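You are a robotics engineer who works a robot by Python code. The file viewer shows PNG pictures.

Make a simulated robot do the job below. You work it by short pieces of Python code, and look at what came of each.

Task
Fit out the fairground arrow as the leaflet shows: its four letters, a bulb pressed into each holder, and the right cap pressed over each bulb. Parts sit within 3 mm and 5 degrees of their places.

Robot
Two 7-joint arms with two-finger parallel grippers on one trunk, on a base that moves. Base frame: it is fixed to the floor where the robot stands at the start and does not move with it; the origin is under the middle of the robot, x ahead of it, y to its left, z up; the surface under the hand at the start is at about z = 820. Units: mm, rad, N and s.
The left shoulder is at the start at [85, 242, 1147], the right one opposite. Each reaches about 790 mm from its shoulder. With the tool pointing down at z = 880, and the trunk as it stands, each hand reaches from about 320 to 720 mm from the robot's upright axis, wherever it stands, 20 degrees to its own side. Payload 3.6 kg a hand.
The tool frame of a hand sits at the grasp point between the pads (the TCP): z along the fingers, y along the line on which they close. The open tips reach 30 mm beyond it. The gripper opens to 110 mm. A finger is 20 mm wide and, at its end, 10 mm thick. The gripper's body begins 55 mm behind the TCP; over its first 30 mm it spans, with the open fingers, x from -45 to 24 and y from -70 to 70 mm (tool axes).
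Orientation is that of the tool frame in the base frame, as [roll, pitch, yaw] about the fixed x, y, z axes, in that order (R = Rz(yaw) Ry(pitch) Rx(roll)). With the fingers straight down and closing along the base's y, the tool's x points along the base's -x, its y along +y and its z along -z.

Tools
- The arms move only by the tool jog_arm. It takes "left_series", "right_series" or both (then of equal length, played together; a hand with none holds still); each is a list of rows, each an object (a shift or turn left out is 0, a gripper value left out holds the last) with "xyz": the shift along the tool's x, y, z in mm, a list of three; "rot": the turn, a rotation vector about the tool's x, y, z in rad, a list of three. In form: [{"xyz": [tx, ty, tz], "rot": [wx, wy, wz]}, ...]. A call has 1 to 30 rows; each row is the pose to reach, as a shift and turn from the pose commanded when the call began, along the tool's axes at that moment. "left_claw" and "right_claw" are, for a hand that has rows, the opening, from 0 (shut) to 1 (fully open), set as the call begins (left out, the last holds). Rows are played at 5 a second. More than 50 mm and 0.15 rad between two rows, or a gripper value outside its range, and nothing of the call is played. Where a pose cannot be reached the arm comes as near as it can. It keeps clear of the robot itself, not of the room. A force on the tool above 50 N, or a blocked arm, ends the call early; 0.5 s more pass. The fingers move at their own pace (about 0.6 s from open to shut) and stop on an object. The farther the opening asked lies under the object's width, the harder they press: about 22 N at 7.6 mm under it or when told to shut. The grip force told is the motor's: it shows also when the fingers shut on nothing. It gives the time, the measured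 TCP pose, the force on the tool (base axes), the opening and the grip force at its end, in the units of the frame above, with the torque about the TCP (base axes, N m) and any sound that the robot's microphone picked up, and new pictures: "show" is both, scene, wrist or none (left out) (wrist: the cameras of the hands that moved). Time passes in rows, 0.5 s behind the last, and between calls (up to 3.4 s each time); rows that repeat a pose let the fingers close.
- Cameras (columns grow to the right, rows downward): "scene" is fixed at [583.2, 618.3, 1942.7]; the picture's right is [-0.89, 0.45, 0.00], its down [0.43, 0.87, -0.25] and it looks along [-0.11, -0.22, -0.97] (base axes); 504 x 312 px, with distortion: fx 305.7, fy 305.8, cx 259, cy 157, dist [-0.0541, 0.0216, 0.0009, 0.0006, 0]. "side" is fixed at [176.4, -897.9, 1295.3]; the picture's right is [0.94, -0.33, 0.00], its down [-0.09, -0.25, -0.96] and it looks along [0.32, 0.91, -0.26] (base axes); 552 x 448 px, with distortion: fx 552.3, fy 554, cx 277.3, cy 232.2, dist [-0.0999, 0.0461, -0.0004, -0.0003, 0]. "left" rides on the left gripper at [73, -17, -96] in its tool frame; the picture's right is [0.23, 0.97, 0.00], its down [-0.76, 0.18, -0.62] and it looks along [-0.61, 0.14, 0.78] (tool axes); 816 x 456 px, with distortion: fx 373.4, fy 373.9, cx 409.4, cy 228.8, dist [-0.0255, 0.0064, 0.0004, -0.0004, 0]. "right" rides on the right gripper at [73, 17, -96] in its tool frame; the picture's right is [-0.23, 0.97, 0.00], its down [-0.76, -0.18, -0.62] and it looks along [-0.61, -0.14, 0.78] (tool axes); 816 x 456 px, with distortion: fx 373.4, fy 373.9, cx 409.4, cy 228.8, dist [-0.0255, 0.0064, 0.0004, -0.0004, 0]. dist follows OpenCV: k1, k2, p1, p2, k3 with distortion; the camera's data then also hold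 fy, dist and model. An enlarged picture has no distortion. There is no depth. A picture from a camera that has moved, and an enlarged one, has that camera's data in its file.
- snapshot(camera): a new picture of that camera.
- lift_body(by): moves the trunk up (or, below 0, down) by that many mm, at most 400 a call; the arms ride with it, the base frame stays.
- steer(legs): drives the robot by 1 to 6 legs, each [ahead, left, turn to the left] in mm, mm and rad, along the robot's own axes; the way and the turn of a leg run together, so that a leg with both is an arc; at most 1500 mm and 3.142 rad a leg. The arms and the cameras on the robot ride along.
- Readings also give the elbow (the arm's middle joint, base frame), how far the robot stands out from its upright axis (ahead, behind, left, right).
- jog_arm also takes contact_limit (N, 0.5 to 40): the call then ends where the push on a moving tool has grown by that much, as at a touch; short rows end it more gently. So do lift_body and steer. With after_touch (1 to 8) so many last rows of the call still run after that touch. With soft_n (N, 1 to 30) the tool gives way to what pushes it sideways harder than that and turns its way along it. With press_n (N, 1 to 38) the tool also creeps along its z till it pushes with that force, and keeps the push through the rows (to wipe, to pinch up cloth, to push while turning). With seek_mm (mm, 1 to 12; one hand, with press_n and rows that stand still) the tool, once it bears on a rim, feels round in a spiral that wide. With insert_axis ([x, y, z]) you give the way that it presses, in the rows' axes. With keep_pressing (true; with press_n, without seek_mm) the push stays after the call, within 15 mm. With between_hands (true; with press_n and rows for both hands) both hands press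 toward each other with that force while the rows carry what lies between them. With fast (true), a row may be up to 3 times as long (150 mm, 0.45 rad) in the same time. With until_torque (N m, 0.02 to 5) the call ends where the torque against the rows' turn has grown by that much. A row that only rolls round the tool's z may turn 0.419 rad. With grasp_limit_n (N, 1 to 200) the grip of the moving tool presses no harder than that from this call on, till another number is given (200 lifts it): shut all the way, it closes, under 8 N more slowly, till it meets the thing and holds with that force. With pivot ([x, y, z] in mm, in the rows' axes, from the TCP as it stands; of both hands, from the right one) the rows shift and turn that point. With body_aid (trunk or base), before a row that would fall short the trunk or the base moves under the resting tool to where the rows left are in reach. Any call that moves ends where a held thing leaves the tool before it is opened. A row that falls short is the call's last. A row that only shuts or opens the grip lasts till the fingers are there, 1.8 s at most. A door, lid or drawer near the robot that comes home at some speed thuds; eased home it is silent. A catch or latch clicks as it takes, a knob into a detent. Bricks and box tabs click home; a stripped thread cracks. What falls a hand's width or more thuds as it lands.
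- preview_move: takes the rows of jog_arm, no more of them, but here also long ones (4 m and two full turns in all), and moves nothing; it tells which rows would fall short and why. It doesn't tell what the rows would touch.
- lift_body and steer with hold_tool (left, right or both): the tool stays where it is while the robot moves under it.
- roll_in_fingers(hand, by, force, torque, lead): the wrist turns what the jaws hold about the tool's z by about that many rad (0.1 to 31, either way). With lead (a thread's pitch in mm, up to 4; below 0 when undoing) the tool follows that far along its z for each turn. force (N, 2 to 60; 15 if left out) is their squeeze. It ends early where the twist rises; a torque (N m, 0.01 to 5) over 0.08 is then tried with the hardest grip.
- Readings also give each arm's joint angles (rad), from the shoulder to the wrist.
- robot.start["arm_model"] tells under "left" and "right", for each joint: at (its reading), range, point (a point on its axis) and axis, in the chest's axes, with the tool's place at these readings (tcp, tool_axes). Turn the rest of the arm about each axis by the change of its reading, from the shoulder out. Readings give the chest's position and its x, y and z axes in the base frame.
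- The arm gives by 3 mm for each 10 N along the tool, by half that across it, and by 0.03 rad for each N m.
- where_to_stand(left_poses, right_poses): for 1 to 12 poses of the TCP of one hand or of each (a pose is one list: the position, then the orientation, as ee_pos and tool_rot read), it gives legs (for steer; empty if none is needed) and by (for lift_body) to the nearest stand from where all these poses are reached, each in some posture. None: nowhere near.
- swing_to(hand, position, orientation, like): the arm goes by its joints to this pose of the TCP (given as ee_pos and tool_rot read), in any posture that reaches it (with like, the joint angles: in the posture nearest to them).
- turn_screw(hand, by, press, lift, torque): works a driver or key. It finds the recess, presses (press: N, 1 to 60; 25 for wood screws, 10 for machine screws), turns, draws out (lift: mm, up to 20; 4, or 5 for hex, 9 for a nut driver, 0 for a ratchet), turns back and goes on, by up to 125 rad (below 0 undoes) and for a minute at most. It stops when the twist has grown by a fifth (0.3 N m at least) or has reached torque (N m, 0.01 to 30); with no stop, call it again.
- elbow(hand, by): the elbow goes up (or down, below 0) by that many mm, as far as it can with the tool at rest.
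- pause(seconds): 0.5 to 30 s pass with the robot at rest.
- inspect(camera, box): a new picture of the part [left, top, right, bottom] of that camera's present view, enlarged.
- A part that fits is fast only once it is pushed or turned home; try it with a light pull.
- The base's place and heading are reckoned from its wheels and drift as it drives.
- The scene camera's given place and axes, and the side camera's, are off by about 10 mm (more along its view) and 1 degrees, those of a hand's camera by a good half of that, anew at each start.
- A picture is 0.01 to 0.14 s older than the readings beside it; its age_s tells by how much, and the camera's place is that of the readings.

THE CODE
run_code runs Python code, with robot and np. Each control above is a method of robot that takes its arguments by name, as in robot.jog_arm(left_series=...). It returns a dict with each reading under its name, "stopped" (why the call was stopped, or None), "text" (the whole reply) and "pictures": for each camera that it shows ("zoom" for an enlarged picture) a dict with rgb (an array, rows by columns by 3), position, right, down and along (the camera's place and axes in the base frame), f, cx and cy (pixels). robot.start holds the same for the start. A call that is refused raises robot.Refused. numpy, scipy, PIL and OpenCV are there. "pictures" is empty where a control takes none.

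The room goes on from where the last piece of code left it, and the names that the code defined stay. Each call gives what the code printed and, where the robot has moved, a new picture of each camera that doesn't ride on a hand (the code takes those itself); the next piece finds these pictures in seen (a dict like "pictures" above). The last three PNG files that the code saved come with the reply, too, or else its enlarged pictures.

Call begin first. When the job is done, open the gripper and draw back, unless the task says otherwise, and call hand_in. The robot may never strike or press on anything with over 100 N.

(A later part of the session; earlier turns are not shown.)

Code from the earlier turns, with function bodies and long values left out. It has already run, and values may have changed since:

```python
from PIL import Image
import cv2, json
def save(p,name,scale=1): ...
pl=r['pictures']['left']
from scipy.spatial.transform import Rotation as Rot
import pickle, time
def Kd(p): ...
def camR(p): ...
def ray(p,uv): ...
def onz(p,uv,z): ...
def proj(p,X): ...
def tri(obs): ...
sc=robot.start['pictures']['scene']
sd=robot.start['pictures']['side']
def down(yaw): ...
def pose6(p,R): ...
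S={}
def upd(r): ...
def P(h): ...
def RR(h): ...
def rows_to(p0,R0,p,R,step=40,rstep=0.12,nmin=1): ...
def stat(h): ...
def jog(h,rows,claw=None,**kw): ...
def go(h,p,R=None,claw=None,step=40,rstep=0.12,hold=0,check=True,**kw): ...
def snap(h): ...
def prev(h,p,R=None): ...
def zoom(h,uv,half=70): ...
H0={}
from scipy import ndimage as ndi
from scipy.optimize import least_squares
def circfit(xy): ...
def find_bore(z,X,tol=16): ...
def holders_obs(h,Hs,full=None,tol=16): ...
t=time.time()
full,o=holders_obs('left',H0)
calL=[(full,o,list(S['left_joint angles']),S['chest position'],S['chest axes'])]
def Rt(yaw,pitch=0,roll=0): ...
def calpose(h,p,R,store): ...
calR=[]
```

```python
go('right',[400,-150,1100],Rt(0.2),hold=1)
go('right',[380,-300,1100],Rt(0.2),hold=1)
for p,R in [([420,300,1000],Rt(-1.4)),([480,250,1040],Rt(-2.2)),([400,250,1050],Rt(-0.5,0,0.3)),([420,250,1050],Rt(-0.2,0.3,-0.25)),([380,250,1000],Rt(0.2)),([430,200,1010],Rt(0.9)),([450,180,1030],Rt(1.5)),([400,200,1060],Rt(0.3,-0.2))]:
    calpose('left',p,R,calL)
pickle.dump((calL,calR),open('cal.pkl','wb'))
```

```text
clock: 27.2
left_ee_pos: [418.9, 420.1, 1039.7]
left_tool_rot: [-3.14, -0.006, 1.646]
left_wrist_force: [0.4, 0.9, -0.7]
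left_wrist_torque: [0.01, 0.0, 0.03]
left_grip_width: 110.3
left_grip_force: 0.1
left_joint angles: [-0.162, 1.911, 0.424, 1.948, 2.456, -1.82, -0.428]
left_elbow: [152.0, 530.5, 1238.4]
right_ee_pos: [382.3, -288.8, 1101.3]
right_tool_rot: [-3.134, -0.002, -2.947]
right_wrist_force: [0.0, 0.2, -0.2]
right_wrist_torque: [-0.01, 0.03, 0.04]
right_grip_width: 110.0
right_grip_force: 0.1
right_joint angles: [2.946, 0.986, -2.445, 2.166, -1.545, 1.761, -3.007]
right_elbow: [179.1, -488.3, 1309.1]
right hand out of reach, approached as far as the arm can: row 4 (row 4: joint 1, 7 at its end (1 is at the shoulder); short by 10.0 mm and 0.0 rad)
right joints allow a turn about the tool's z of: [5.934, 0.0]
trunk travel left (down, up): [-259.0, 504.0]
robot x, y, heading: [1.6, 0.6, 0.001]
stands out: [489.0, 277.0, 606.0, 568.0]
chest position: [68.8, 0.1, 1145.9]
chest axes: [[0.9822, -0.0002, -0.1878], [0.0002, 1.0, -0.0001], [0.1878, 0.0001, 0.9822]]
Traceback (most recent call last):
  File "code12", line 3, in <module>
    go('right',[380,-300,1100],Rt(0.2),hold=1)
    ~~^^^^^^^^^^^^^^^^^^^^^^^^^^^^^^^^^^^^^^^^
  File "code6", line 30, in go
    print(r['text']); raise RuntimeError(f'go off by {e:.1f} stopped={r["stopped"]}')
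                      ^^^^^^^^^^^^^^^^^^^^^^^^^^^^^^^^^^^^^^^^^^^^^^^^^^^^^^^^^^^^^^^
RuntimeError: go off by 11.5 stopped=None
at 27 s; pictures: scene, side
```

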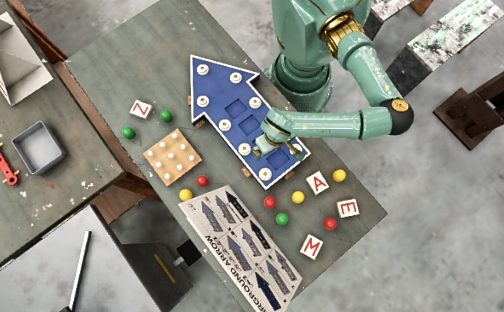

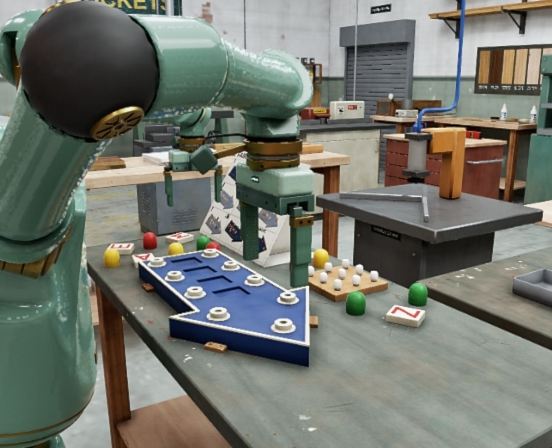

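```python
for p,R in [([420,300,1000],Rt(-1.4)),([480,250,1040],Rt(-2.2)),([400,250,1050],Rt(-0.5,0,0.3)),([420,250,1050],Rt(-0.2,0.3,-0.25)),([380,250,1000],Rt(0.2)),([430,200,1010],Rt(0.9)),([450,180,1030],Rt(1.5)),([400,200,1060],Rt(0.3,-0.2))]:
    calpose('left',p,R,calL)
pickle.dump((calL,calR),open('cal.pkl','wb'))
AM=robot.start['arm_model']
def fk_chest(h,q,pts=False):
    m=AM[h]; R=np.eye(3); t=np.zeros(3); out=[]
    for a,p,q0,qi in zip(m['axis'],m['point'],m['at'],q):
        a=np.array(a)/np.linalg.norm(a); p=np.array(p)
        out.append(R@p+t)
        Ri=Rot.from_rotvec(a*(qi-q0)).as_matrix()
        t=t+R@(p-Ri@p); R=R@Ri
    Ta=np.array(m['tool_axes']).T; u,s,vt=np.linalg.svd(Ta)
    if pts: return R@np.array(m['tcp'])+t,R@u@vt,np.array(out)
    return R@np.array(m['tcp'])+t,R@u@vt
def fk(h,q,cp=None,ca=None):
    cp=np.array(S['chest position'] if cp is None else cp); C=np.array(S['chest axes'] if ca is None else ca).T
    p,R=fk_chest(h,q); return cp+C@p,C@R
for h,cal in(('left',calL),('right',calR)):
    for full,o,q,cp,ca in cal:
        p,R=fk(h,q,cp,ca)
        print(h,p-full['tp'],1000*Rot.from_matrix(full['tR'].T@R).as_rotvec(), full['tR'].T@(full['position']-full['tp']),R.T@(full['position']-p))
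```

```text
left p=[419.3 301.8 998. ] rot=[3.139, 0.008, 1.74] F=[-0.5, 0.1, 0.5] w=110.3 gf=0.1 stop=None ['N3', 'F2', 'F3']
left p=[ 479.5  247.7 1044.1] rot=[-3.138, 0.005, 0.94] F=[-0.4, -0.1, -1.1] w=110.3 gf=0.0 stop=None ['N2', 'N3', 'N4', 'T']
left p=[ 400.   251.4 1048.9] rot=[-2.844, 0.001, 2.641] F=[0.2, -0.6, 0.3] w=110.3 gf=0.1 stop=None ['N3', 'N4', 'F2', 'F3', 'F4', 'T']
left p=[ 418.9  249.  1051. ] rot=[2.881, -0.299, 2.98] F=[-1.1, 0.1, 0.0] w=110.3 gf=0.1 stop=None ['N3', 'F1', 'F2', 'F3']
left p=[382.1 249.6 998.8] rot=[-3.139, -0.002, -2.934] F=[-0.5, 0.5, 0.7] w=110.3 gf=0.0 stop=None ['N1', 'N2', 'F2', 'F3']
left p=[ 428.9  199.  1009.6] rot=[-3.14, 0.003, -2.248] F=[0.3, -0.7, -0.8] w=110.3 gf=0.1 stop=None ['F2', 'F3']
left p=[ 450.2  180.6 1031.1] rot=[-3.141, 0.002, -1.64] F=[0.3, -0.2, 0.7] w=110.3 gf=0.0 stop=None ['N2', 'N3', 'F2', 'F3']
left p=[ 400.1  201.2 1059.4] rot=[3.139, 0.202, -2.841] F=[-0.2, 0.5, -0.7] w=110.3 gf=0.0 stop=None ['N1', 'F1', 'F2', 'F3']
left [-1.46 -0.46  0.1 ] [0.44 1.35 1.05] [ 71.54 -17.37 -94.91] [ 70.13 -17.34 -94.7 ]
left [-1.67 -0.17  0.88] [0.39 0.38 2.21] [ 73.21 -17.41 -97.59] [ 71.54 -17.43 -96.69]
left [-2.4   0.05 -0.11] [-1.21  2.57  1.03] [ 72.04 -17.66 -95.67] [ 70.56 -15.92 -95.62]
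left [-2.02 -0.35  0.22] [-0.62 -1.7  -0.34] [ 72.19 -16.76 -96.34] [ 72.22 -14.64 -96.26]
left [-0.45 -0.03  1.1 ] [-0.1   2.47  0.46] [ 71.53 -16.82 -96.92] [ 71.73 -16.4  -95.63]
left [-0.71  0.77  2.2 ] [-2.25  2.42 -0.08] [ 71.96 -17.47 -96.7 ] [ 72.   -16.21 -94.37]
left [ 0.45 -0.48  0.79] [-1.84 -0.26  1.25] [ 71.72 -18.24 -95.73] [ 72.29 -17.72 -95.08]
left [-0.15  2.04 -0.61] [-3.12 -1.13  2.06] [ 71.65 -17.99 -94.9 ] [ 71.22 -19.57 -96.25]
left [-1.3   0.78  0.26] [-2.13 -1.29  3.37] [ 71.96 -18.34 -95.61] [ 70.66 -19.41 -95.49]
left [-0.96  0.79 -0.72] [ 0.13 -1.16  1.69] [ 71.94 -16.13 -94.59] [ 71.81 -17.52 -95.38]
left [0.04 0.73 0.05] [-0.99  0.37 -1.28] [ 73.84 -16.62 -94.94] [ 74.63 -16.44 -94.88]
left [ 0.12 -0.46  1.55] [ 0.4 -1.7  0.4] [ 72.7  -18.15 -96.7 ] [ 72.82 -17.74 -95.29]
right [-2.43 -0.61  1.22] [-0.79 -2.59  0.21] [ 73.88  16.37 -95.89] [ 71.2   17.04 -94.85]
right [-2.   -0.52 -1.64] [-0.3   2.98  1.24] [ 72.75  17.81 -94.94] [ 71.05  18.27 -96.35]
right [-0.86 -0.   -0.17] [0.72 0.04 3.87] [ 70.62  17.49 -94.84] [ 69.98  16.66 -95.03]
right [-0.72 -0.49 -0.69] [ 0.23 -1.54  0.43] [ 74.31  18.09 -94.27] [ 73.94  18.86 -95.08]
right [ 0.05 -0.68  1.11] [-1.41  0.29 -2.09] [ 73.34  16.88 -96.04] [ 74.01  17.23 -94.87]
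right [-0.44  0.03 -0.48] [ 1.56  1.39 -0.67] [ 72.23  17.94 -94.73] [ 72.12  17.73 -95.25]
right [ 0.8  -1.25 -0.47] [ 1.3  -1.54 -0.3 ] [ 72.84  16.73 -95.9 ] [ 73.21  17.86 -96.81]
right [-0.38  0.59  0.9 ] [ 0.72  0.22 -1.32] [ 73.38  18.44 -96.58] [ 73.04  17.57 -95.97]
at 45 s; pictures: scene, side, 214_zoom.png, 215_zoom.png, 216_zoom.png
```

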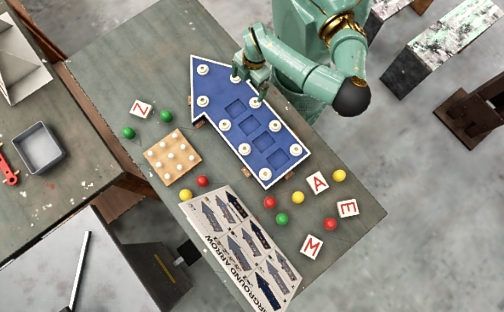

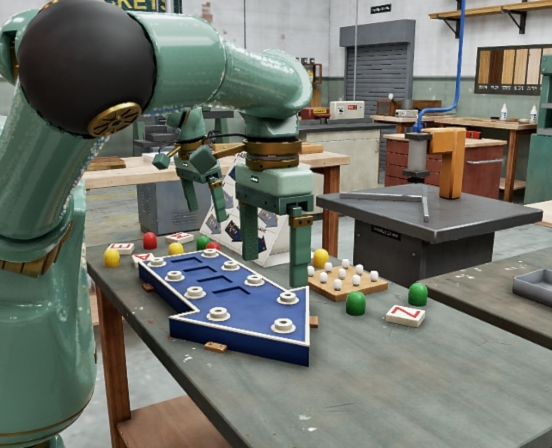

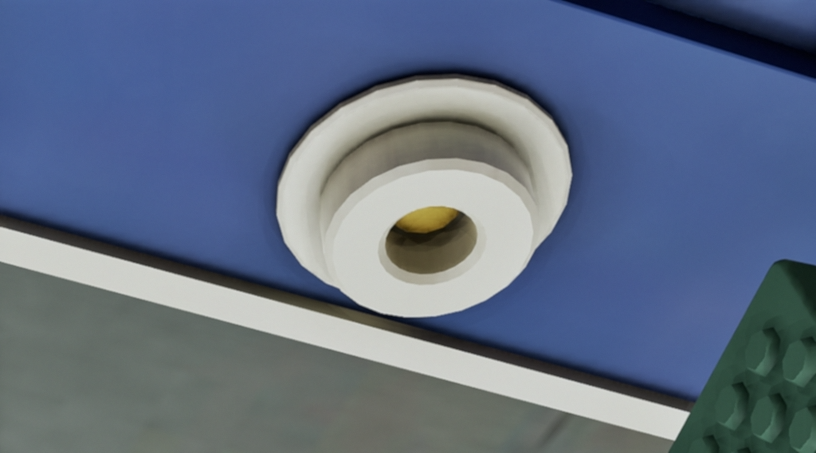

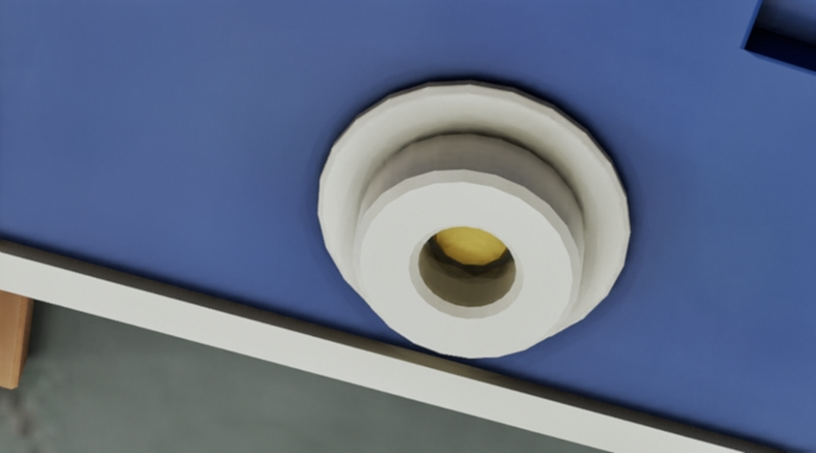

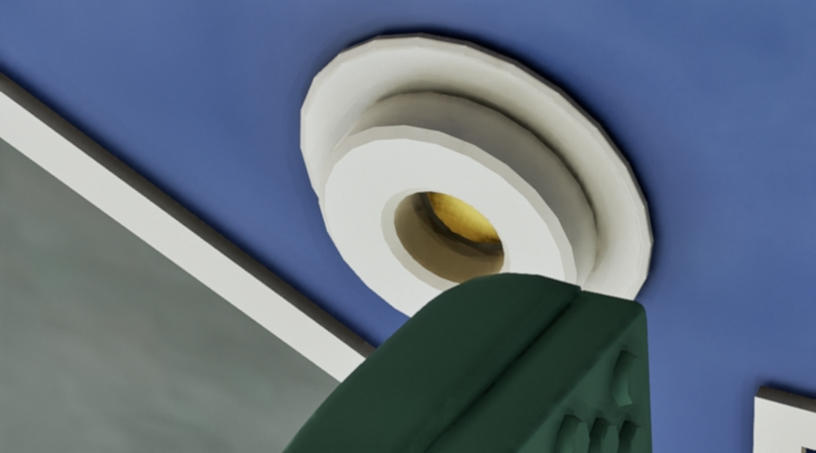

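```python
# nominal mounts from the mean of readings
NOM={}
for h,cal in(('left',calL),('right',calR)):
    ts=[f['tR'].T@(f['position']-f['tp']) for f,*_ in cal]
    Rs=Rot.from_matrix([f['tR'].T@camR(f) for f,*_ in cal])
    NOM[h]=(np.mean(ts,0),Rs.mean().as_matrix())
    print(h,NOM[h],1000*np.std((Rs.mean().inv()*Rs).as_rotvec(),0))
def fuse(h,full,q,cp,ca):
    R2=camR(full)@NOM[h][1].T; p3,R3=fk(h,q,cp,ca)
    R=Rot.from_matrix([full['tR'],R2,R3]).mean(weights=[1,1,0.5]).as_matrix()
    p2=full['position']-R@NOM[h][0]
    return (full['tp']+p2+0.3*p3)/2.3,R
names=['F1','F2','F3','F4','T','N1','N2','N3','N4']
views=[]
for h,cal in(('left',calL),('right',calR)):
    for full,o,q,cp,ca in cal:
        views.append((h,*fuse(h,full,q,cp,ca),{n:v for n,v in o.items() if v['e']<0.13}))
def unpack(x):
    HE={}
    for i,h in enumerate(('left','right')):
        HE[h]=(NOM[h][0]+x[6*i:6*i+3],NOM[h][1]@Rot.from_rotvec(x[6*i+3:6*i+6]/1000).as_matrix())
    Hs={n:np.r_[x[13+2*i:15+2*i],x[12]] for i,n in enumerate(names)}
    return HE,Hs,x[31],x[32:].reshape(-1,6)
def res(x,verbose=False):
    HE,Hs,rb,D=unpack(x); out=[x[0:3]/5,x[3:6]/10,x[6:9]/5,x[9:12]/10]
    for (h,p,R,o),d in zip(views,D):
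        R1=R@Rot.from_rotvec(d[3:]/1000).as_matrix(); c=p+d[:3]+R1@HE[h][0]; Rc=R1@HE[h][1]
        out+= [d[:3]/0.5,d[3:]/1.5]; ee=[]
        for n,v in o.items():
            Y=Rc.T@(Hs[n]-c); e=(Y[:2]/Y[2]-v['n'])*Y[2]; out.append(e/0.12); ee.append(e)
        if verbose: print(h,d,np.abs(ee).max().round(2))
    return np.concatenate(out)
x0=np.r_[np.zeros(12),870,np.concatenate([H0[n][:2] for n in names]),7,np.zeros(6*len(views))]
sol=least_squares(res,x0,loss='soft_l1',f_scale=2)
res(sol.x,True); HE,HS,_,_=unpack(sol.x)
J=sol.jac; cov=np.linalg.pinv(J.T@J)
print(sol.x[:13],np.sqrt(np.diag(cov))[:15], 2*sol.cost/len(sol.fun))
print(HE); 
for n in names: print(n,HS[n])
```

```text
left (array([ 72.19, -17.41, -95.88]), array([[ 0.23, -0.76, -0.61],
       [ 0.97,  0.18,  0.14],
       [-0.  , -0.62,  0.78]])) [1.38 1.14 1.2 ]
right (array([ 72.92,  17.47, -95.4 ]), array([[-0.23, -0.76, -0.61],
       [ 0.97, -0.18, -0.14],
       [ 0.  , -0.62,  0.78]])) [1.42 1.02 0.57]
left [-0.12 -0.13  0.07 -0.12  0.22  0.06] 0.04
left [ 0.13 -0.29 -0.09  0.8  -0.26  0.41] 0.02
left [ 0.06  0.03  0.05 -0.36  0.32  0.75] 0.03
left [ 0.27  0.03  0.16 -0.25 -0.41  0.08] 0.03
left [-0.17  0.26 -0.2   0.31  0.41 -0.25] 0.02
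left [-0.32  0.09  0.06  0.26 -0.46  0.21] 0.06
left [ 0.24 -0.03 -0.3  -0.46  0.39  0.31] 0.03
left [ 0.17 -0.   -0.06  0.11 -0.08 -0.41] 0.02
left [-0.09  0.43  0.39 -0.78 -0.04 -0.1 ] 0.01
left [-0.21 -0.5   0.31 -0.2   0.   -0.26] 0.06
left [ 0.01  0.49 -0.36  0.29  0.   -0.82] 0.04
left [-0.08 -0.02 -0.19  0.2   0.12  0.01] 0.02
right [ 0.36  0.19  0.29 -0.89 -1.07  0.34] 0.03
right [-0.05  0.09 -0.29 -0.11  0.65  0.17] 0.04
right [-0.09 -0.22  0.17  0.04  0.08  0.62] 0.04
right [-0.59 -0.12 -0.25  0.38  0.88  0.54] 0.04
right [ 0.32 -0.11  0.41 -0.29 -0.75 -0.8 ] 0.05
right [-0.24 -0.06  0.08  0.19  0.4  -0.75] 0.02
right [ 0.18 -0.38 -0.46  1.12  0.12 -0.04] 0.04
right [ 0.18  0.26  0.21 -0.49 -0.2  -0.29] 0.02
[ -5.77   2.05   6.32   7.75   9.83   7.37  -4.61  -0.42   2.72   5.82   7.16  -4.49 873.  ] [0.37 0.36 0.79 0.94 1.16 1.26 0.52 0.63 0.84 1.5  1.91 1.3  0.83 0.39 0.42] 0.11588215444038814
{'left': (array([ 66.42, -15.36, -89.57]), array([[ 0.23, -0.77, -0.6 ],
       [ 0.97,  0.17,  0.15],
       [-0.01, -0.62,  0.79]])), 'right': (array([ 68.31,  17.05, -92.67]), array([[-0.22, -0.77, -0.6 ],
       [ 0.98, -0.17, -0.13],
       [-0.  , -0.62,  0.79]]))}
F1 [462.65 459.1  873.  ]
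F2 [488.02 341.77 873.  ]
F3 [513.42 224.49 873.  ]
F4 [547.76  98.98 873.  ]
T [492.87 -25.41 873.  ]
N1 [319.86 428.23 873.  ]
N2 [345.36 310.84 873.  ]
N3 [370.73 193.54 873.  ]
N4 [391.42  65.09 873.  ]
at 45 s; pictures: none, as the robot has not moved
```

```python
YAW=np.arctan2(*( (HS['F3']-HS['F1']+HS['N3']-HS['N1'])[:2]*[1,-1])); print(YAW)
U=np.array([np.cos(YAW),np.sin(YAW),0]); Lf=np.array([-np.sin(YAW),np.cos(YAW),0])
O=(HS['F1']+HS['N1'])/2
for n in names: print(n,(HS[n]-O)@U,-(HS[n]-O)@Lf)
def setcam(p,tp,tR,h):
    q=dict(p); Rc=tR@HE[h][1]; q['position']=tp+tR@HE[h][0]; q['right'],q['down'],q['along']=Rc.T; q['tp']=tp; q['tR']=tR; q['hand']=h; return q
def view(h):
    f=snap(h); tp,tR=fuse(h,f,S[h+'_joint angles'],S['chest position'],S['chest axes'])
    return setcam(f,tp,tR,h)
def zv(v,X,half=68):
    z=zoom(v['hand'],proj(v,X),half); return setcam(z,v['tp'],v['tR'],v['hand'])
def ortho(p,c,yaw,size=(100,100),res=0.2):
    # up in the picture = heading yaw, right = to the right of it
    u=np.array([np.cos(yaw),np.sin(yaw),0]); r=np.array([np.sin(yaw),-np.cos(yaw),0])
    w,hh=int(size[0]/res),int(size[1]/res)
    a=(np.arange(w)-(w-1)/2)*res; b=-(np.arange(hh)-(hh-1)/2)*res
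    X=np.array(c)+a[None,:,None]*r+b[:,None,None]*u
    K,d=Kd(p); Y=(X-p['position'])@camR(p); x=Y[...,0]/Y[...,2]; y=Y[...,1]/Y[...,2]
    r2=x*x+y*y; k=1+d[0]*r2+d[1]*r2*r2
    xd=x*k+2*d[2]*x*y+d[3]*(r2+2*x*x); yd=y*k+d[2]*(r2+2*y*y)+2*d[3]*x*y
    return cv2.remap(p['rgb'],(K[0,0]*xd+K[0,2]).astype(np.float32),(K[1,1]*yd+K[1,2]).astype(np.float32),cv2.INTER_CUBIC)
def grid(im,res,step=10):
    im=im.copy(); hh,w=im.shape[:2]
    for k in range(-60,61):
        x=int(round((w-1)/2+k*step/res)); y=int(round((hh-1)/2+k*step/res))
        L=14 if k%5==0 else 6
        if 0<=x<w: im[:L,x]=(255,255,0); im[-L:,x]=(255,255,0)
        if 0<=y<hh: im[y,:L]=(255,255,0); im[y,-L:]=(255,255,0)
    return im
D=sol.x[32:].reshape(-1,6); CV=[]
for (h,p,R,o),d,c in zip(views,D,calL+calR):
    CV.append(setcam(c[0],p+d[:3],R@Rot.from_rotvec(d[3:]/1000).as_matrix(),h))
c=O-150*Lf; c[2]=860
ims=[grid(ortho(CV[i],c,YAW,(380,110),0.3),0.3) for i in (1,3,10)]
Image.fromarray(np.vstack(ims)).save('a.png')
```

```text
0.21329040412094769
F1 73.04747547704767 0.02690692803056797
F2 73.00534592422534 120.06859885427939
F3 73.00101421717886 240.06304356250524
F4 80.00187752617718 370.00477968597636
T 0.02159143995139086 479.9536888037799
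N1 -73.04747547704761 -0.026906928030555534
N2 -72.97544025564922 120.10207835577273
N3 -73.0010142171788 240.11242518981192
N4 -79.96949304199624 370.0346235881207
at 45 s; pictures: a.png
```

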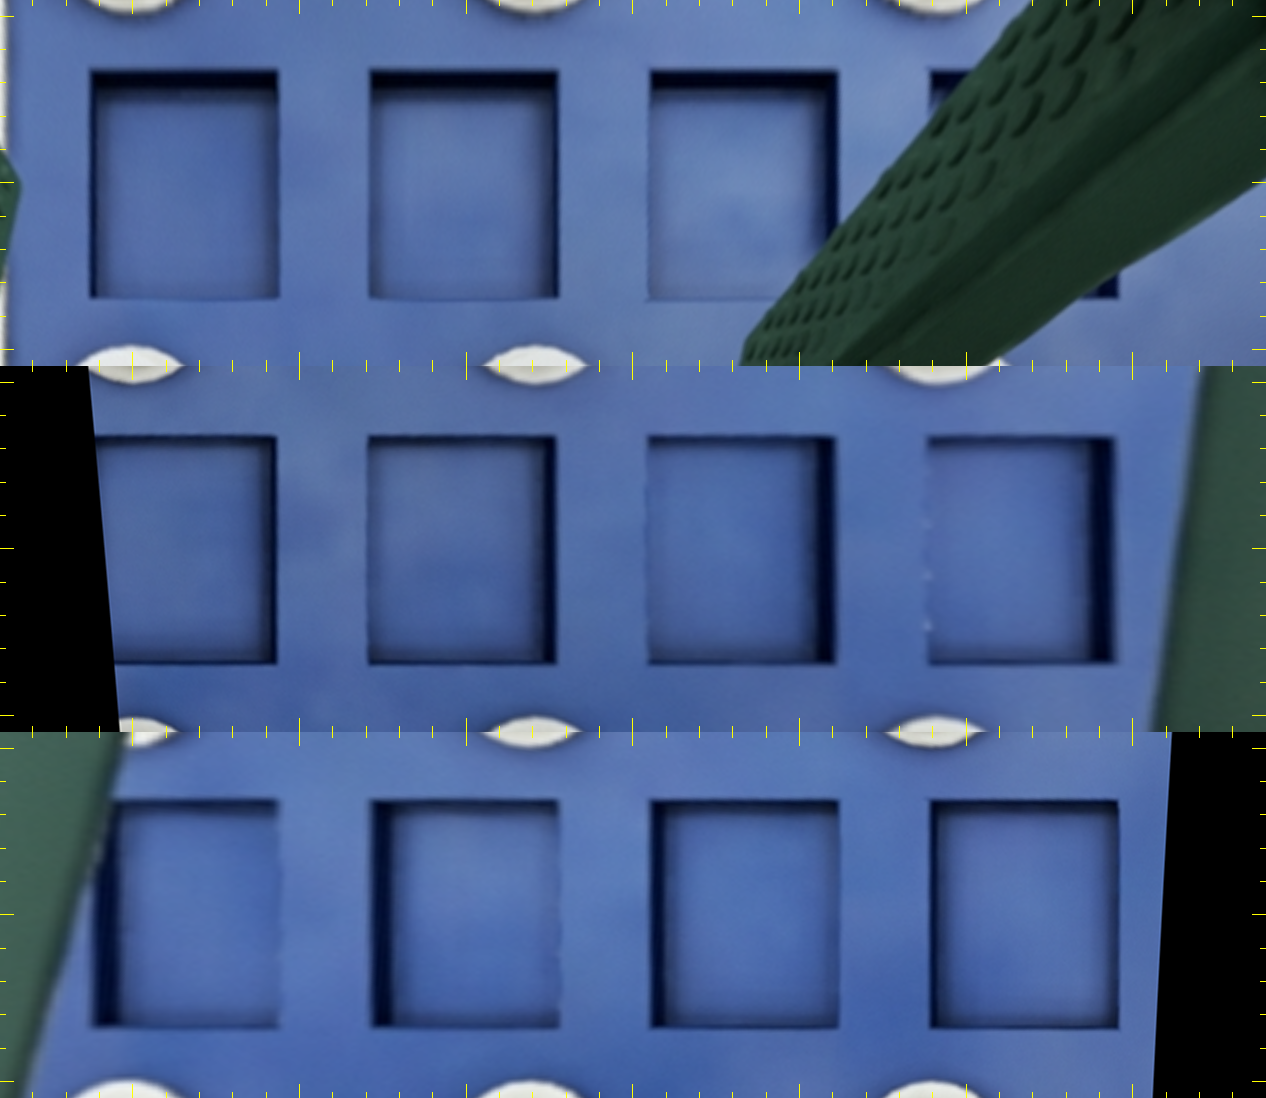

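```python
def ok(h,p,R=None):
    t=prev(h,p,R)
    if 'every row is in reach' not in t: print(t); return False
    return True
def gos(h,p,R=None,**kw):
    assert ok(h,p,R)
    return go(h,p,R,**kw)
gos('left',[380,400,1050],Rt(0.2))
gos('left',[240,560,1030],Rt(0.6),hold=2)
v1=view('left'); save(v1,'a.png'); print(stat('left'),S['left_joint angles'])
gos('left',[330,620,1020],Rt(1.5),hold=2)
v2=view('left'); save(v2,'b.png'); print(stat('left'),S['left_joint angles'])
ims=[grid(ortho(v,[370,640,836],0,(320,360),0.5),0.5) for v in (v1,v2)]
Image.fromarray(np.hstack(ims)).save('c.png')
```

```text
left p=[ 237.4  558.2 1029.4] rot=[3.14, 0.001, -2.537] F=[1.0, 0.7, -0.2] w=110.3 gf=0.0 stop=None [-0.955, 1.086, 1.606, 2.066, 2.772, -2.738, 1.798]
left p=[ 331.   620.  1022.2] rot=[-3.142, 0.004, -1.648] F=[-1.0, -0.1, 0.1] w=110.3 gf=0.1 stop=None [-0.93, 1.384, 1.445, 1.628, 2.426, -2.421, 2.285]
at 51 s; pictures: scene, side, a.png, b.png, c.png
```

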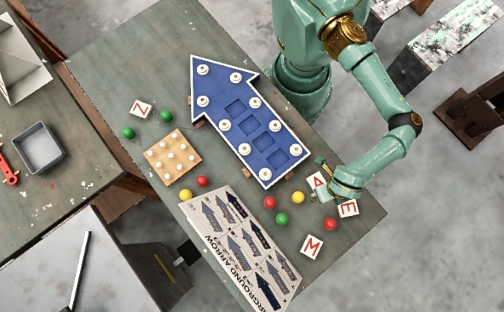

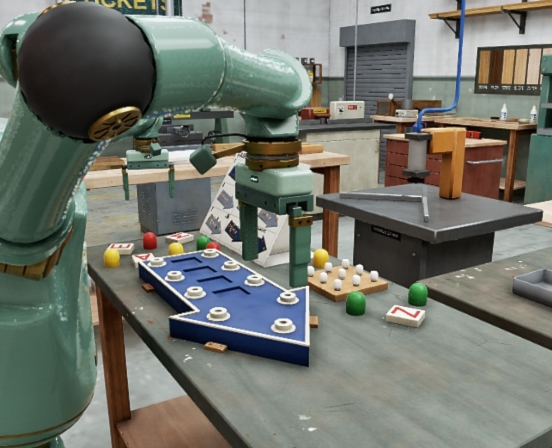

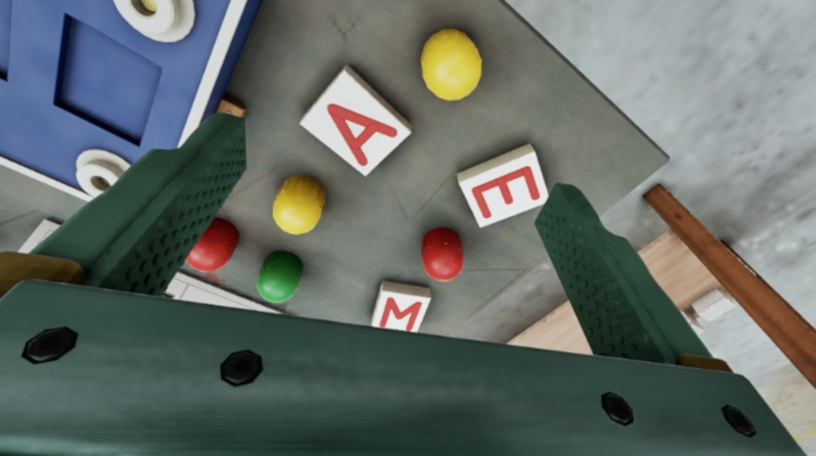

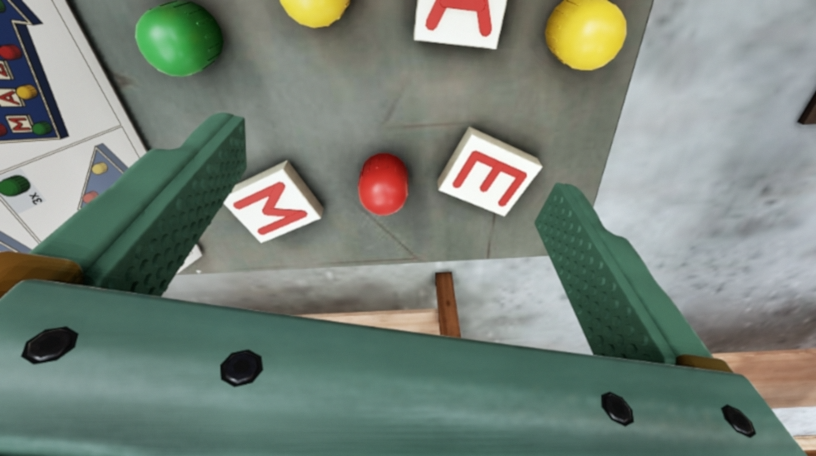

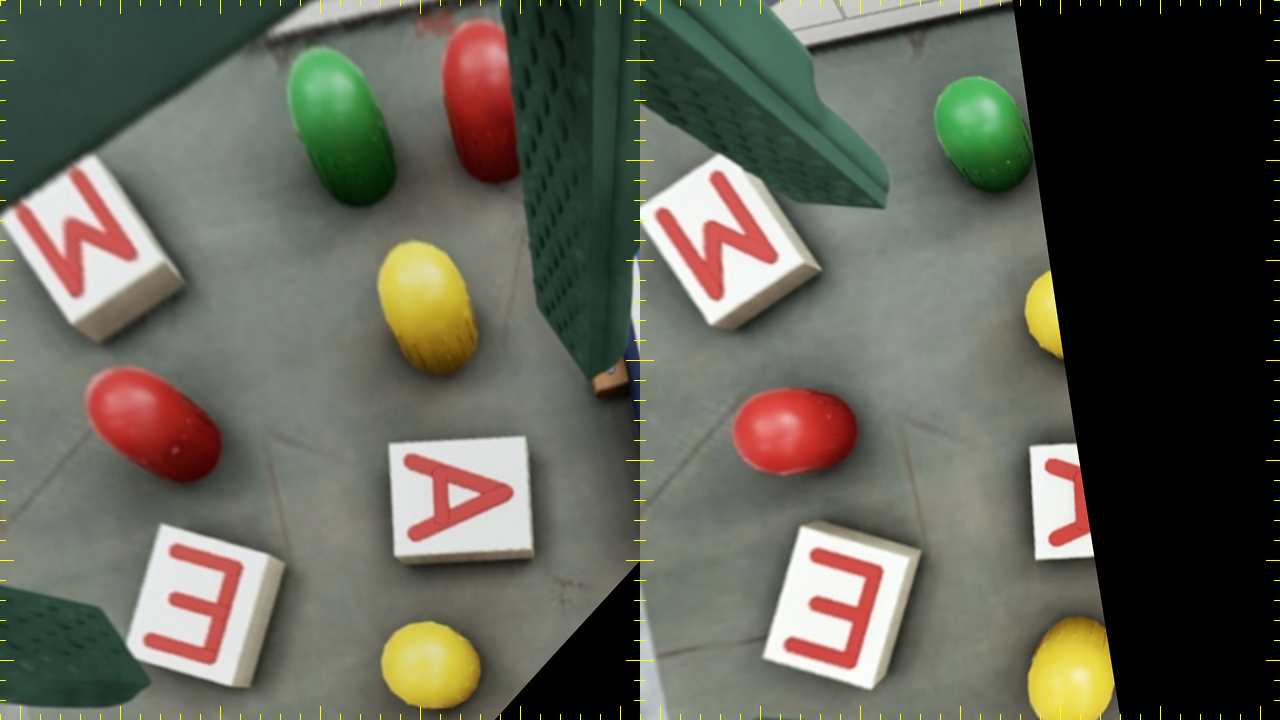

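```python
def tile_fit(z,X,dbg=None):
    res=0.1; im=ortho(z,X,0,(120,120),res)
    f=im.astype(float); b=cv2.GaussianBlur(f.min(2),(0,0),1.5)
    n=im.shape[0]; wl=np.percentile(b[n//2-250:n//2+250,n//2-250:n//2+250],85)
    m=ndi.binary_fill_holes(ndi.binary_opening(b>wl*0.88,iterations=4))
    lab,k=ndi.label(m); mk=lab==lab[n//2,n//2]
    c=max(cv2.findContours(mk.astype(np.uint8),cv2.RETR_EXTERNAL,cv2.CHAIN_APPROX_NONE)[0],key=len)[:,0].astype(float)
    xy=np.c_[X[0]-(c[:,1]-(n-1)/2)*res,X[1]-(c[:,0]-(n-1)/2)*res]
    (cx,cy),(w,hh),a=cv2.minAreaRect((xy-X[:2]).astype(np.float32)); a=np.radians(a)
    if w<hh: w,hh,a=hh,w,a+np.pi/2
    def r_(q):
        d=xy-q[:2]; u=d@[np.cos(q[2]),np.sin(q[2])]; v=d@[-np.sin(q[2]),np.cos(q[2])]
        return np.maximum(abs(u)-q[3]/2,abs(v)-q[4]/2)
    o=least_squares(r_,[X[0]+cx,X[1]+cy,a,w,hh],loss='cauchy',f_scale=0.2)
    if dbg:
        im=im.copy(); cv2.polylines(im,[c.astype(np.int32)],True,(0,255,0),2); Image.fromarray(im).resize((700,700)).save(dbg)
    return o.x,np.median(abs(o.fun))
for n,X in dict(E=[247,698,836.],M=[432,752,836.]).items():
    X=np.array(X); z=zv(v2,X,110); print(n,tile_fit(z,X,'a.png' if n=='E' else 'b.png'),v2['position'])
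X=np.array([247,698,836.]); print('E v1',tile_fit(v1,X),v1['position'])
print('corner',onz(v1,(668,158),820),onz(v1,(505,0),820),onz(v1,(668,158),820)@U,onz(v1,(505,0),820)@U)
for uv in [(95,330),(88,250),(80,420),(100,200)]:
    v=ray(sd,uv)[0]; o=sd['position']; print(uv,o+v*(-o[1]/v[1]))
z=robot.inspect(camera='scene',box=[230,0,400,130])['pictures']['zoom']; save(z,'c.png',1.6)
```

```text
E (array([245.62, 702.21,   2.86,  67.81,  55.97]), np.float64(0.04456801065563454)) [ 341.02  551.75 1110.75]
M (array([431.51, 760.96,   0.6 ,  67.69,  56.05]), np.float64(0.04008732558692607)) [ 341.02  551.75 1110.75]
E v1 (array([247.48, 701.86,   2.86,  67.17,  55.26]), np.float64(0.07204254696952717)) [ 192.25  507.49 1118.45]
corner [120.93 782.93 820.  ] [163.01 579.91 820.  ] 283.91310017048346 282.06927036761414
(95, 330) [165.     0.   893.48]
(88, 250) [ 166.66    0.   1034.23]
(80, 420) [122.99  -0.   726.08]
(100, 200) [ 192.1     0.   1114.65]
at 51 s; pictures: a.png, b.png, c.png
```

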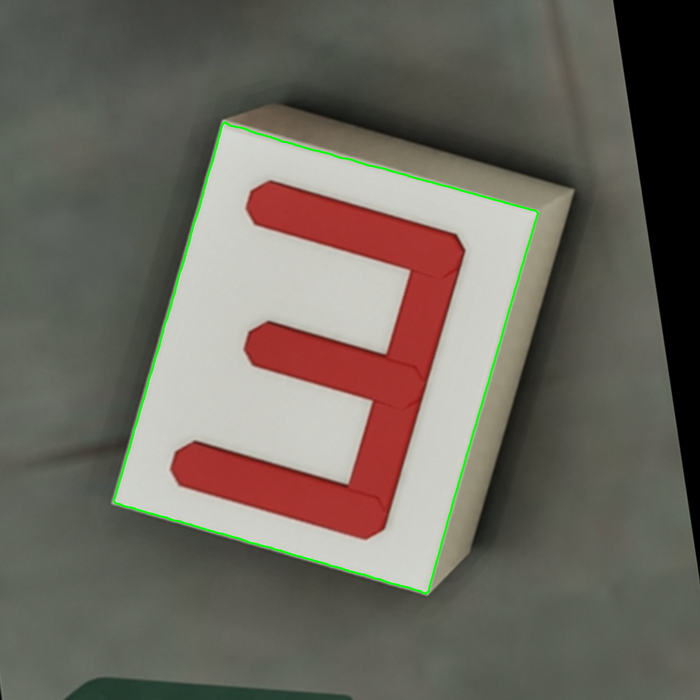

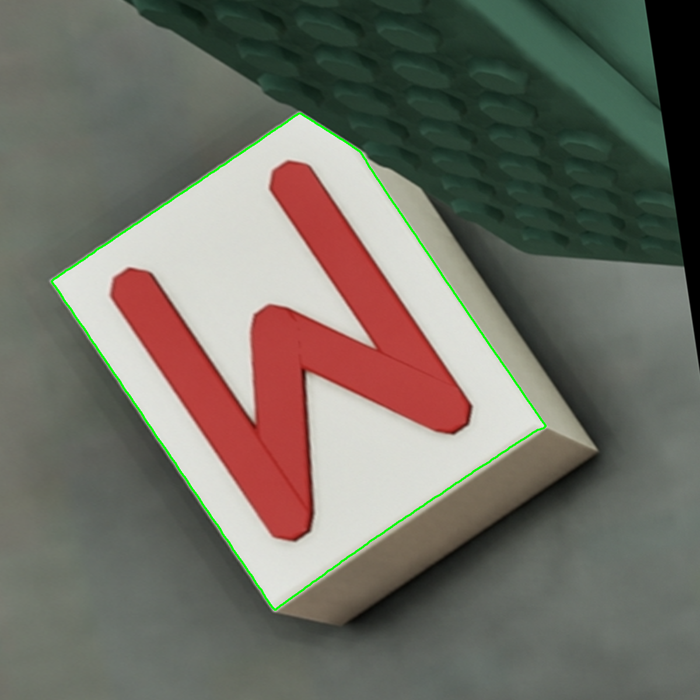

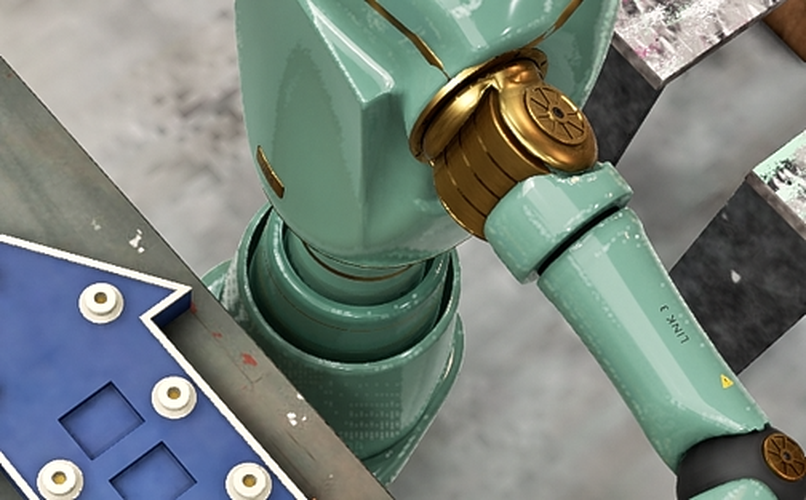

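```python
def ik(h,p,R,q0,cp=None,ca=None,margin=0.05,w=0.5):
    rg=np.array(AM[h]['range']); lo,hi=rg[:,0]+margin,rg[:,1]-margin
    q0=np.clip(q0,lo+1e-3,hi-1e-3)
    def f(q):
        pp,RRr=fk(h,q,cp,ca)
        return np.r_[pp-p,300*Rot.from_matrix(R.T@RRr).as_rotvec(),w*(q-q0)]
    o=least_squares(f,q0,bounds=(lo,hi),max_nfev=60)
    return o.x,np.linalg.norm(o.fun[:6])
def elbow_of(h,q,cp=None,ca=None):
    cp=np.array(S['chest position'] if cp is None else cp); C=np.array(S['chest axes'] if ca is None else ca).T
    return cp+fk_chest(h,q,True)[2]@C.T
rng=np.random.default_rng(0)
def sols(h,p,R,n=20,**kw):
    rg=np.array(AM[h]['range']); out=[]
    for i in range(n):
        q,e=ik(h,np.array(p,float),R,rng.uniform(rg[:,0],rg[:,1])*0.8,**kw)
        if e<1: out.append(q)
    return out
t=time.time()
for q in sols('right',[550,-150,900],Rt(0.2),24): print(q,elbow_of('right',q)[3])
print(time.time()-t)
for z in (870,970,1070):
  q=np.array(calL[0][2])
  for x in range(500,850,10):
    q,e=ik('left',np.array([x,242,z]),Rt(0),q,margin=0.02)
    if e>1: break
  print(z,x-10-85,q)
z=robot.inspect(camera='side',box=[0,250,250,448])['pictures']['zoom']; save(z,'c.png',1.6)
```

```text
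[ 1.82  0.52 -1.81  1.53 -2.    1.63 -2.83] [ 373.49 -372.01 1147.81]
[ 2.02  0.44 -2.11  1.53 -1.69  1.38 -2.76] [ 375.01 -354.46 1196.61]
[ 2.14  0.36 -2.32  1.53 -1.45  1.2  -2.76] [ 373.97 -331.83 1230.52]
[ 1.58  0.53 -1.45  1.53  2.04 -1.94  1.42] [ 368.   -375.13 1088.97]
[ 1.13  0.31 -0.74  1.53  2.09 -2.78  1.8 ] [ 345.45 -320.71  976.76]
[ 1.36  0.47 -1.12  1.53  2.01 -2.26  1.55] [ 359.57 -361.01 1034.99]
[ 2.    0.46 -2.08  1.53  2.21 -1.4   1.17] [ 374.99 -357.11 1191.4 ]
[ 1.18  0.36 -0.83  1.53  2.04 -2.62  1.71] [ 349.43 -333.5   990.45]
3.210355758666992
870 475 [-1.13  2.55  0.91  1.47  2.21 -1.28  1.09]
970 515 [-1.13  2.55  1.21  1.29  2.34 -1.7   1.15]
1070 505 [-1.13  2.55  1.55  1.23  2.48 -2.17  1.41]
at 51 s; pictures: c.png
```

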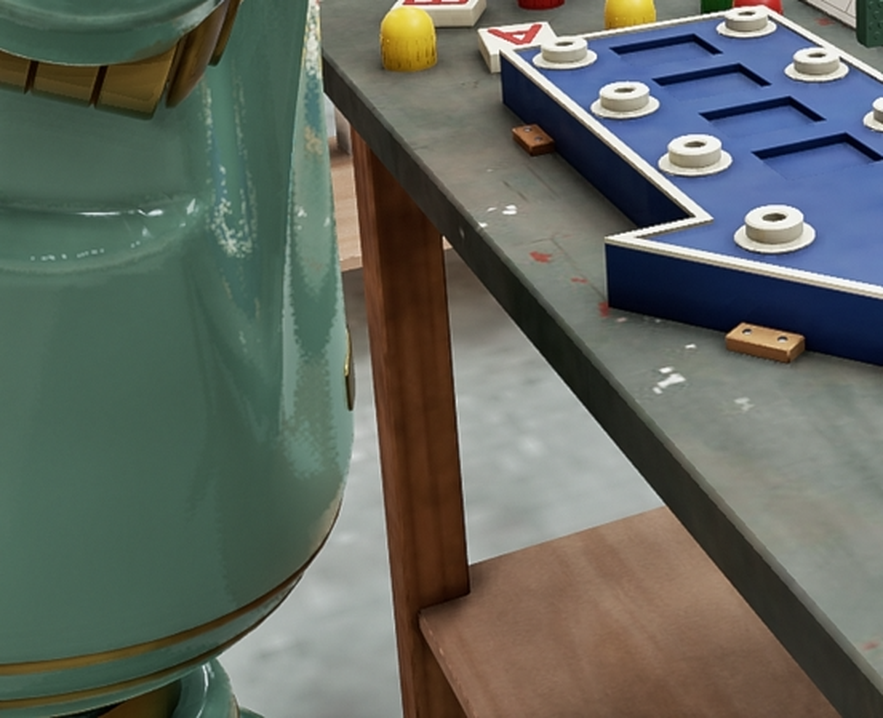

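```python
for h,sg in(('left',1),('right',-1)):
    print(h)
    for q in sols(h,[620,sg*242,880],Rt(0.0),24): print(q,elbow_of(h,q)[3])
def chest(dz):
    pit=0.1833-0.00114*dz; cp=np.array([65.4-0.69*dz,0,1150.8+dz]); return dict(cp=cp,ca=Rot.from_rotvec([0,pit,0]).as_matrix().T)
for dz in (0,-100,-200):
  for z in (860,930):
    best=0
    for q in ([2.0,0.46,-2.08,1.53,2.21,-1.4,1.17],[2.02,0.44,-2.11,1.53,-1.69,1.38,-2.76]):
      q=np.array(q)
      for x in range(560,1000,10):
        q,e=ik('right',np.array([x,-242,z]),Rt(0),q,margin=0.02,**chest(dz))
        if e>1: break
      print(dz,z,x-10,q)
```

```text
left
[ 2.06 -0.35  2.49  1.15  0.55  1.2   2.36] [ 380.65  149.87 1204.23]
[ 1.35  0.48 -1.    1.14 -2.81  2.16  2.91] [ 358.74  362.09 1036.43]
[ 1.35  0.48 -1.    1.14 -2.81  2.16  2.91] [ 358.73  362.09 1036.43]
[ 1.37  0.49 -1.05  1.14  1.85 -2.12  1.26] [ 359.55  365.32 1042.73]
[ 1.37  0.49 -1.04  1.14  1.84 -2.13  1.26] [ 359.31  364.34 1040.78]
[ 1.46  0.53 -1.24  1.14  1.92 -1.99  1.22] [ 362.17  373.4  1063.45]
[ 1.35  0.48 -1.    1.14  1.83 -2.16  1.27] [ 358.76  362.05 1036.45]
[ 1.21 -0.35  0.65  1.15  1.45  2.42  1.81] [ 354.61  149.91 1000.01]
[ 1.78  0.53 -1.85  1.14  2.17 -1.59  1.07] [ 371.24  375.14 1134.49]
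[ 1.21 -0.35  0.65  1.15  1.45  2.42  1.81] [ 354.61  149.91 1000.01]
[ 1.82  0.52 -1.93  1.14  2.21 -1.54  1.04] [ 372.42  372.53 1143.7 ]
[ 2.06 -0.35  2.49  1.14 -1.93 -1.2  -0.13] [ 380.68  149.89 1204.14]
right
[ 1.38  0.49 -1.05  1.14 -2.75  2.12  2.95] [ 359.99 -366.24 1042.54]
[ 1.63  0.55 -1.57  1.14  2.04 -1.77  1.15] [ 367.54 -380.1  1101.68]
[ 1.2  -0.35  0.64  1.14  0.17 -2.42  0.53] [ 354.16 -151.63  999.47]
[ 1.09  0.05 -0.08  1.14  1.32 -2.78  1.28] [ 350.06 -254.59  966.14]
[ 1.15 -0.26  0.45  1.14  0.48 -2.57  0.74] [ 352.12 -174.5   983.34]
[ 1.38  0.49 -1.07  1.14  1.86 -2.1   1.26] [ 360.24 -367.32 1044.68]
[ 1.18 -0.32  0.58  1.14  1.48  2.47  1.81] [ 353.47 -158.38  993.98]
[ 1.23  0.38 -0.7   1.14  1.71 -2.38  1.32] [ 355.18 -339.49 1005.31]
[ 1.17  0.3  -0.54  1.14  2.81  2.5   2.51] [ 353.28 -321.67  990.52]
[ 1.2  -0.35  0.64  1.14  0.17 -2.42  0.53] [ 354.15 -151.63  999.47]
[ 1.2  -0.35  0.64  1.14  1.45  2.42  1.82] [ 354.16 -151.63  999.48]
[ 1.38  0.49 -1.05  1.14 -2.75  2.12  2.95] [ 359.99 -366.24 1042.54]
[ 1.17 -0.31  0.55  1.14  0.32 -2.5   0.63] [ 353.09 -162.26  991.09]
[ 1.12 -0.19  0.31  1.14  1.62  2.67  1.8 ] [ 351.03 -193.29  974.57]
[ 1.2  -0.35  0.64  1.14  0.17 -2.42  0.53] [ 354.15 -151.63  999.47]
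[ 1.15 -0.27  0.47  1.14  0.45 -2.55  0.71] [ 352.3  -171.91  984.82]
[ 1.23  0.37 -0.7   1.14  1.71 -2.38  1.32] [ 355.14 -339.07 1004.92]
[ 1.11 -0.17  0.28  1.14  0.78 -2.69  0.94] [ 350.8  -198.48  972.71]
[ 2.07 -0.35  2.5   1.14  0.55  1.2   2.36] [ 380.38 -151.68 1204.98]
0 860 680 [ 1.63  0.09 -1.95  0.19  2.42 -1.62  0.58]
0 860 620 [ 1.86  0.42 -2.18  1.06 -1.57  1.33 -2.98]
0 930 680 [ 1.75  0.09 -2.    0.19  2.54 -1.78  0.65]
0 930 610 [ 2.02  0.48 -2.19  1.18 -1.57  1.44 -2.98]
-100 860 750 [ 1.91  0.09 -1.98  0.19  2.56 -1.86  0.68]
-100 860 670 [ 2.21  0.5  -2.19  1.24 -1.57  1.49 -2.98]
-100 930 750 [ 2.03  0.09 -1.99  0.19  2.67 -2.01  0.76]
-100 930 640 [ 2.38  0.56 -2.19  1.39 -1.57  1.62 -2.98]
-200 860 810 [ 2.2   0.09 -1.99  0.19  2.72 -2.1   0.81]
-200 860 690 [ 2.58  0.6  -2.18  1.45 -1.57  1.68 -2.98]
-200 930 790 [ 2.32  0.09 -1.98  0.19  2.84 -2.3   0.94]
-200 930 640 [ 2.77  0.67 -2.16  1.6  -1.57  1.84 -2.98]
at 51 s; pictures: none, as the robot has not moved
```

```python
for uv in [(436,110),(470,150),(465,88),(415,42),(470,20)]: print(uv,onz(sc,uv,0),onz(sc,uv,700))
gos('left',[300,560,1020],Rt(-0.4))
gos('left',[200,520,1020],Rt(-1.7),hold=2)
v3=view('left'); save(v3,'a.png',1.5); print(stat('left'),S['left_joint angles'])
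gos('left',[150,560,1000],Rt(-1.6),hold=2)
v4=view('left'); save(v4,'b.png',1.5); print(stat('left'),S['left_joint angles'])
```

```text
(436, 110) [-885.96  429.11    0.  ] [-356.59  497.28  700.  ]
(470, 150) [-928.78  772.36    0.  ] [-383.98  716.85  700.  ]
(465, 88) [-1175.01   383.46     0.  ] [-541.49  468.08  700.  ]
(415, 42) [-1062.21   -87.87     0.  ] [-469.33  166.58  700.  ]
(470, 20) [-1559.74   -63.44     0.  ] [-787.59  182.2   700.  ]
left p=[ 201.   519.3 1020.8] rot=[3.134, -0.003, 1.445] F=[-0.1, 0.5, -0.1] w=110.3 gf=0.0 stop=None [-1.026, 0.942, 1.651, 2.272, 2.728, -2.618, -0.536]
left p=[ 152.1  558.1 1001.1] rot=[-3.136, 0.003, 1.538] F=[-0.6, -0.2, -0.2] w=110.3 gf=0.1 stop=None [-1.035, 0.785, 1.632, 2.187, 2.608, -2.597, -0.721]
at 58 s; pictures: scene, side, a.png, b.png
```

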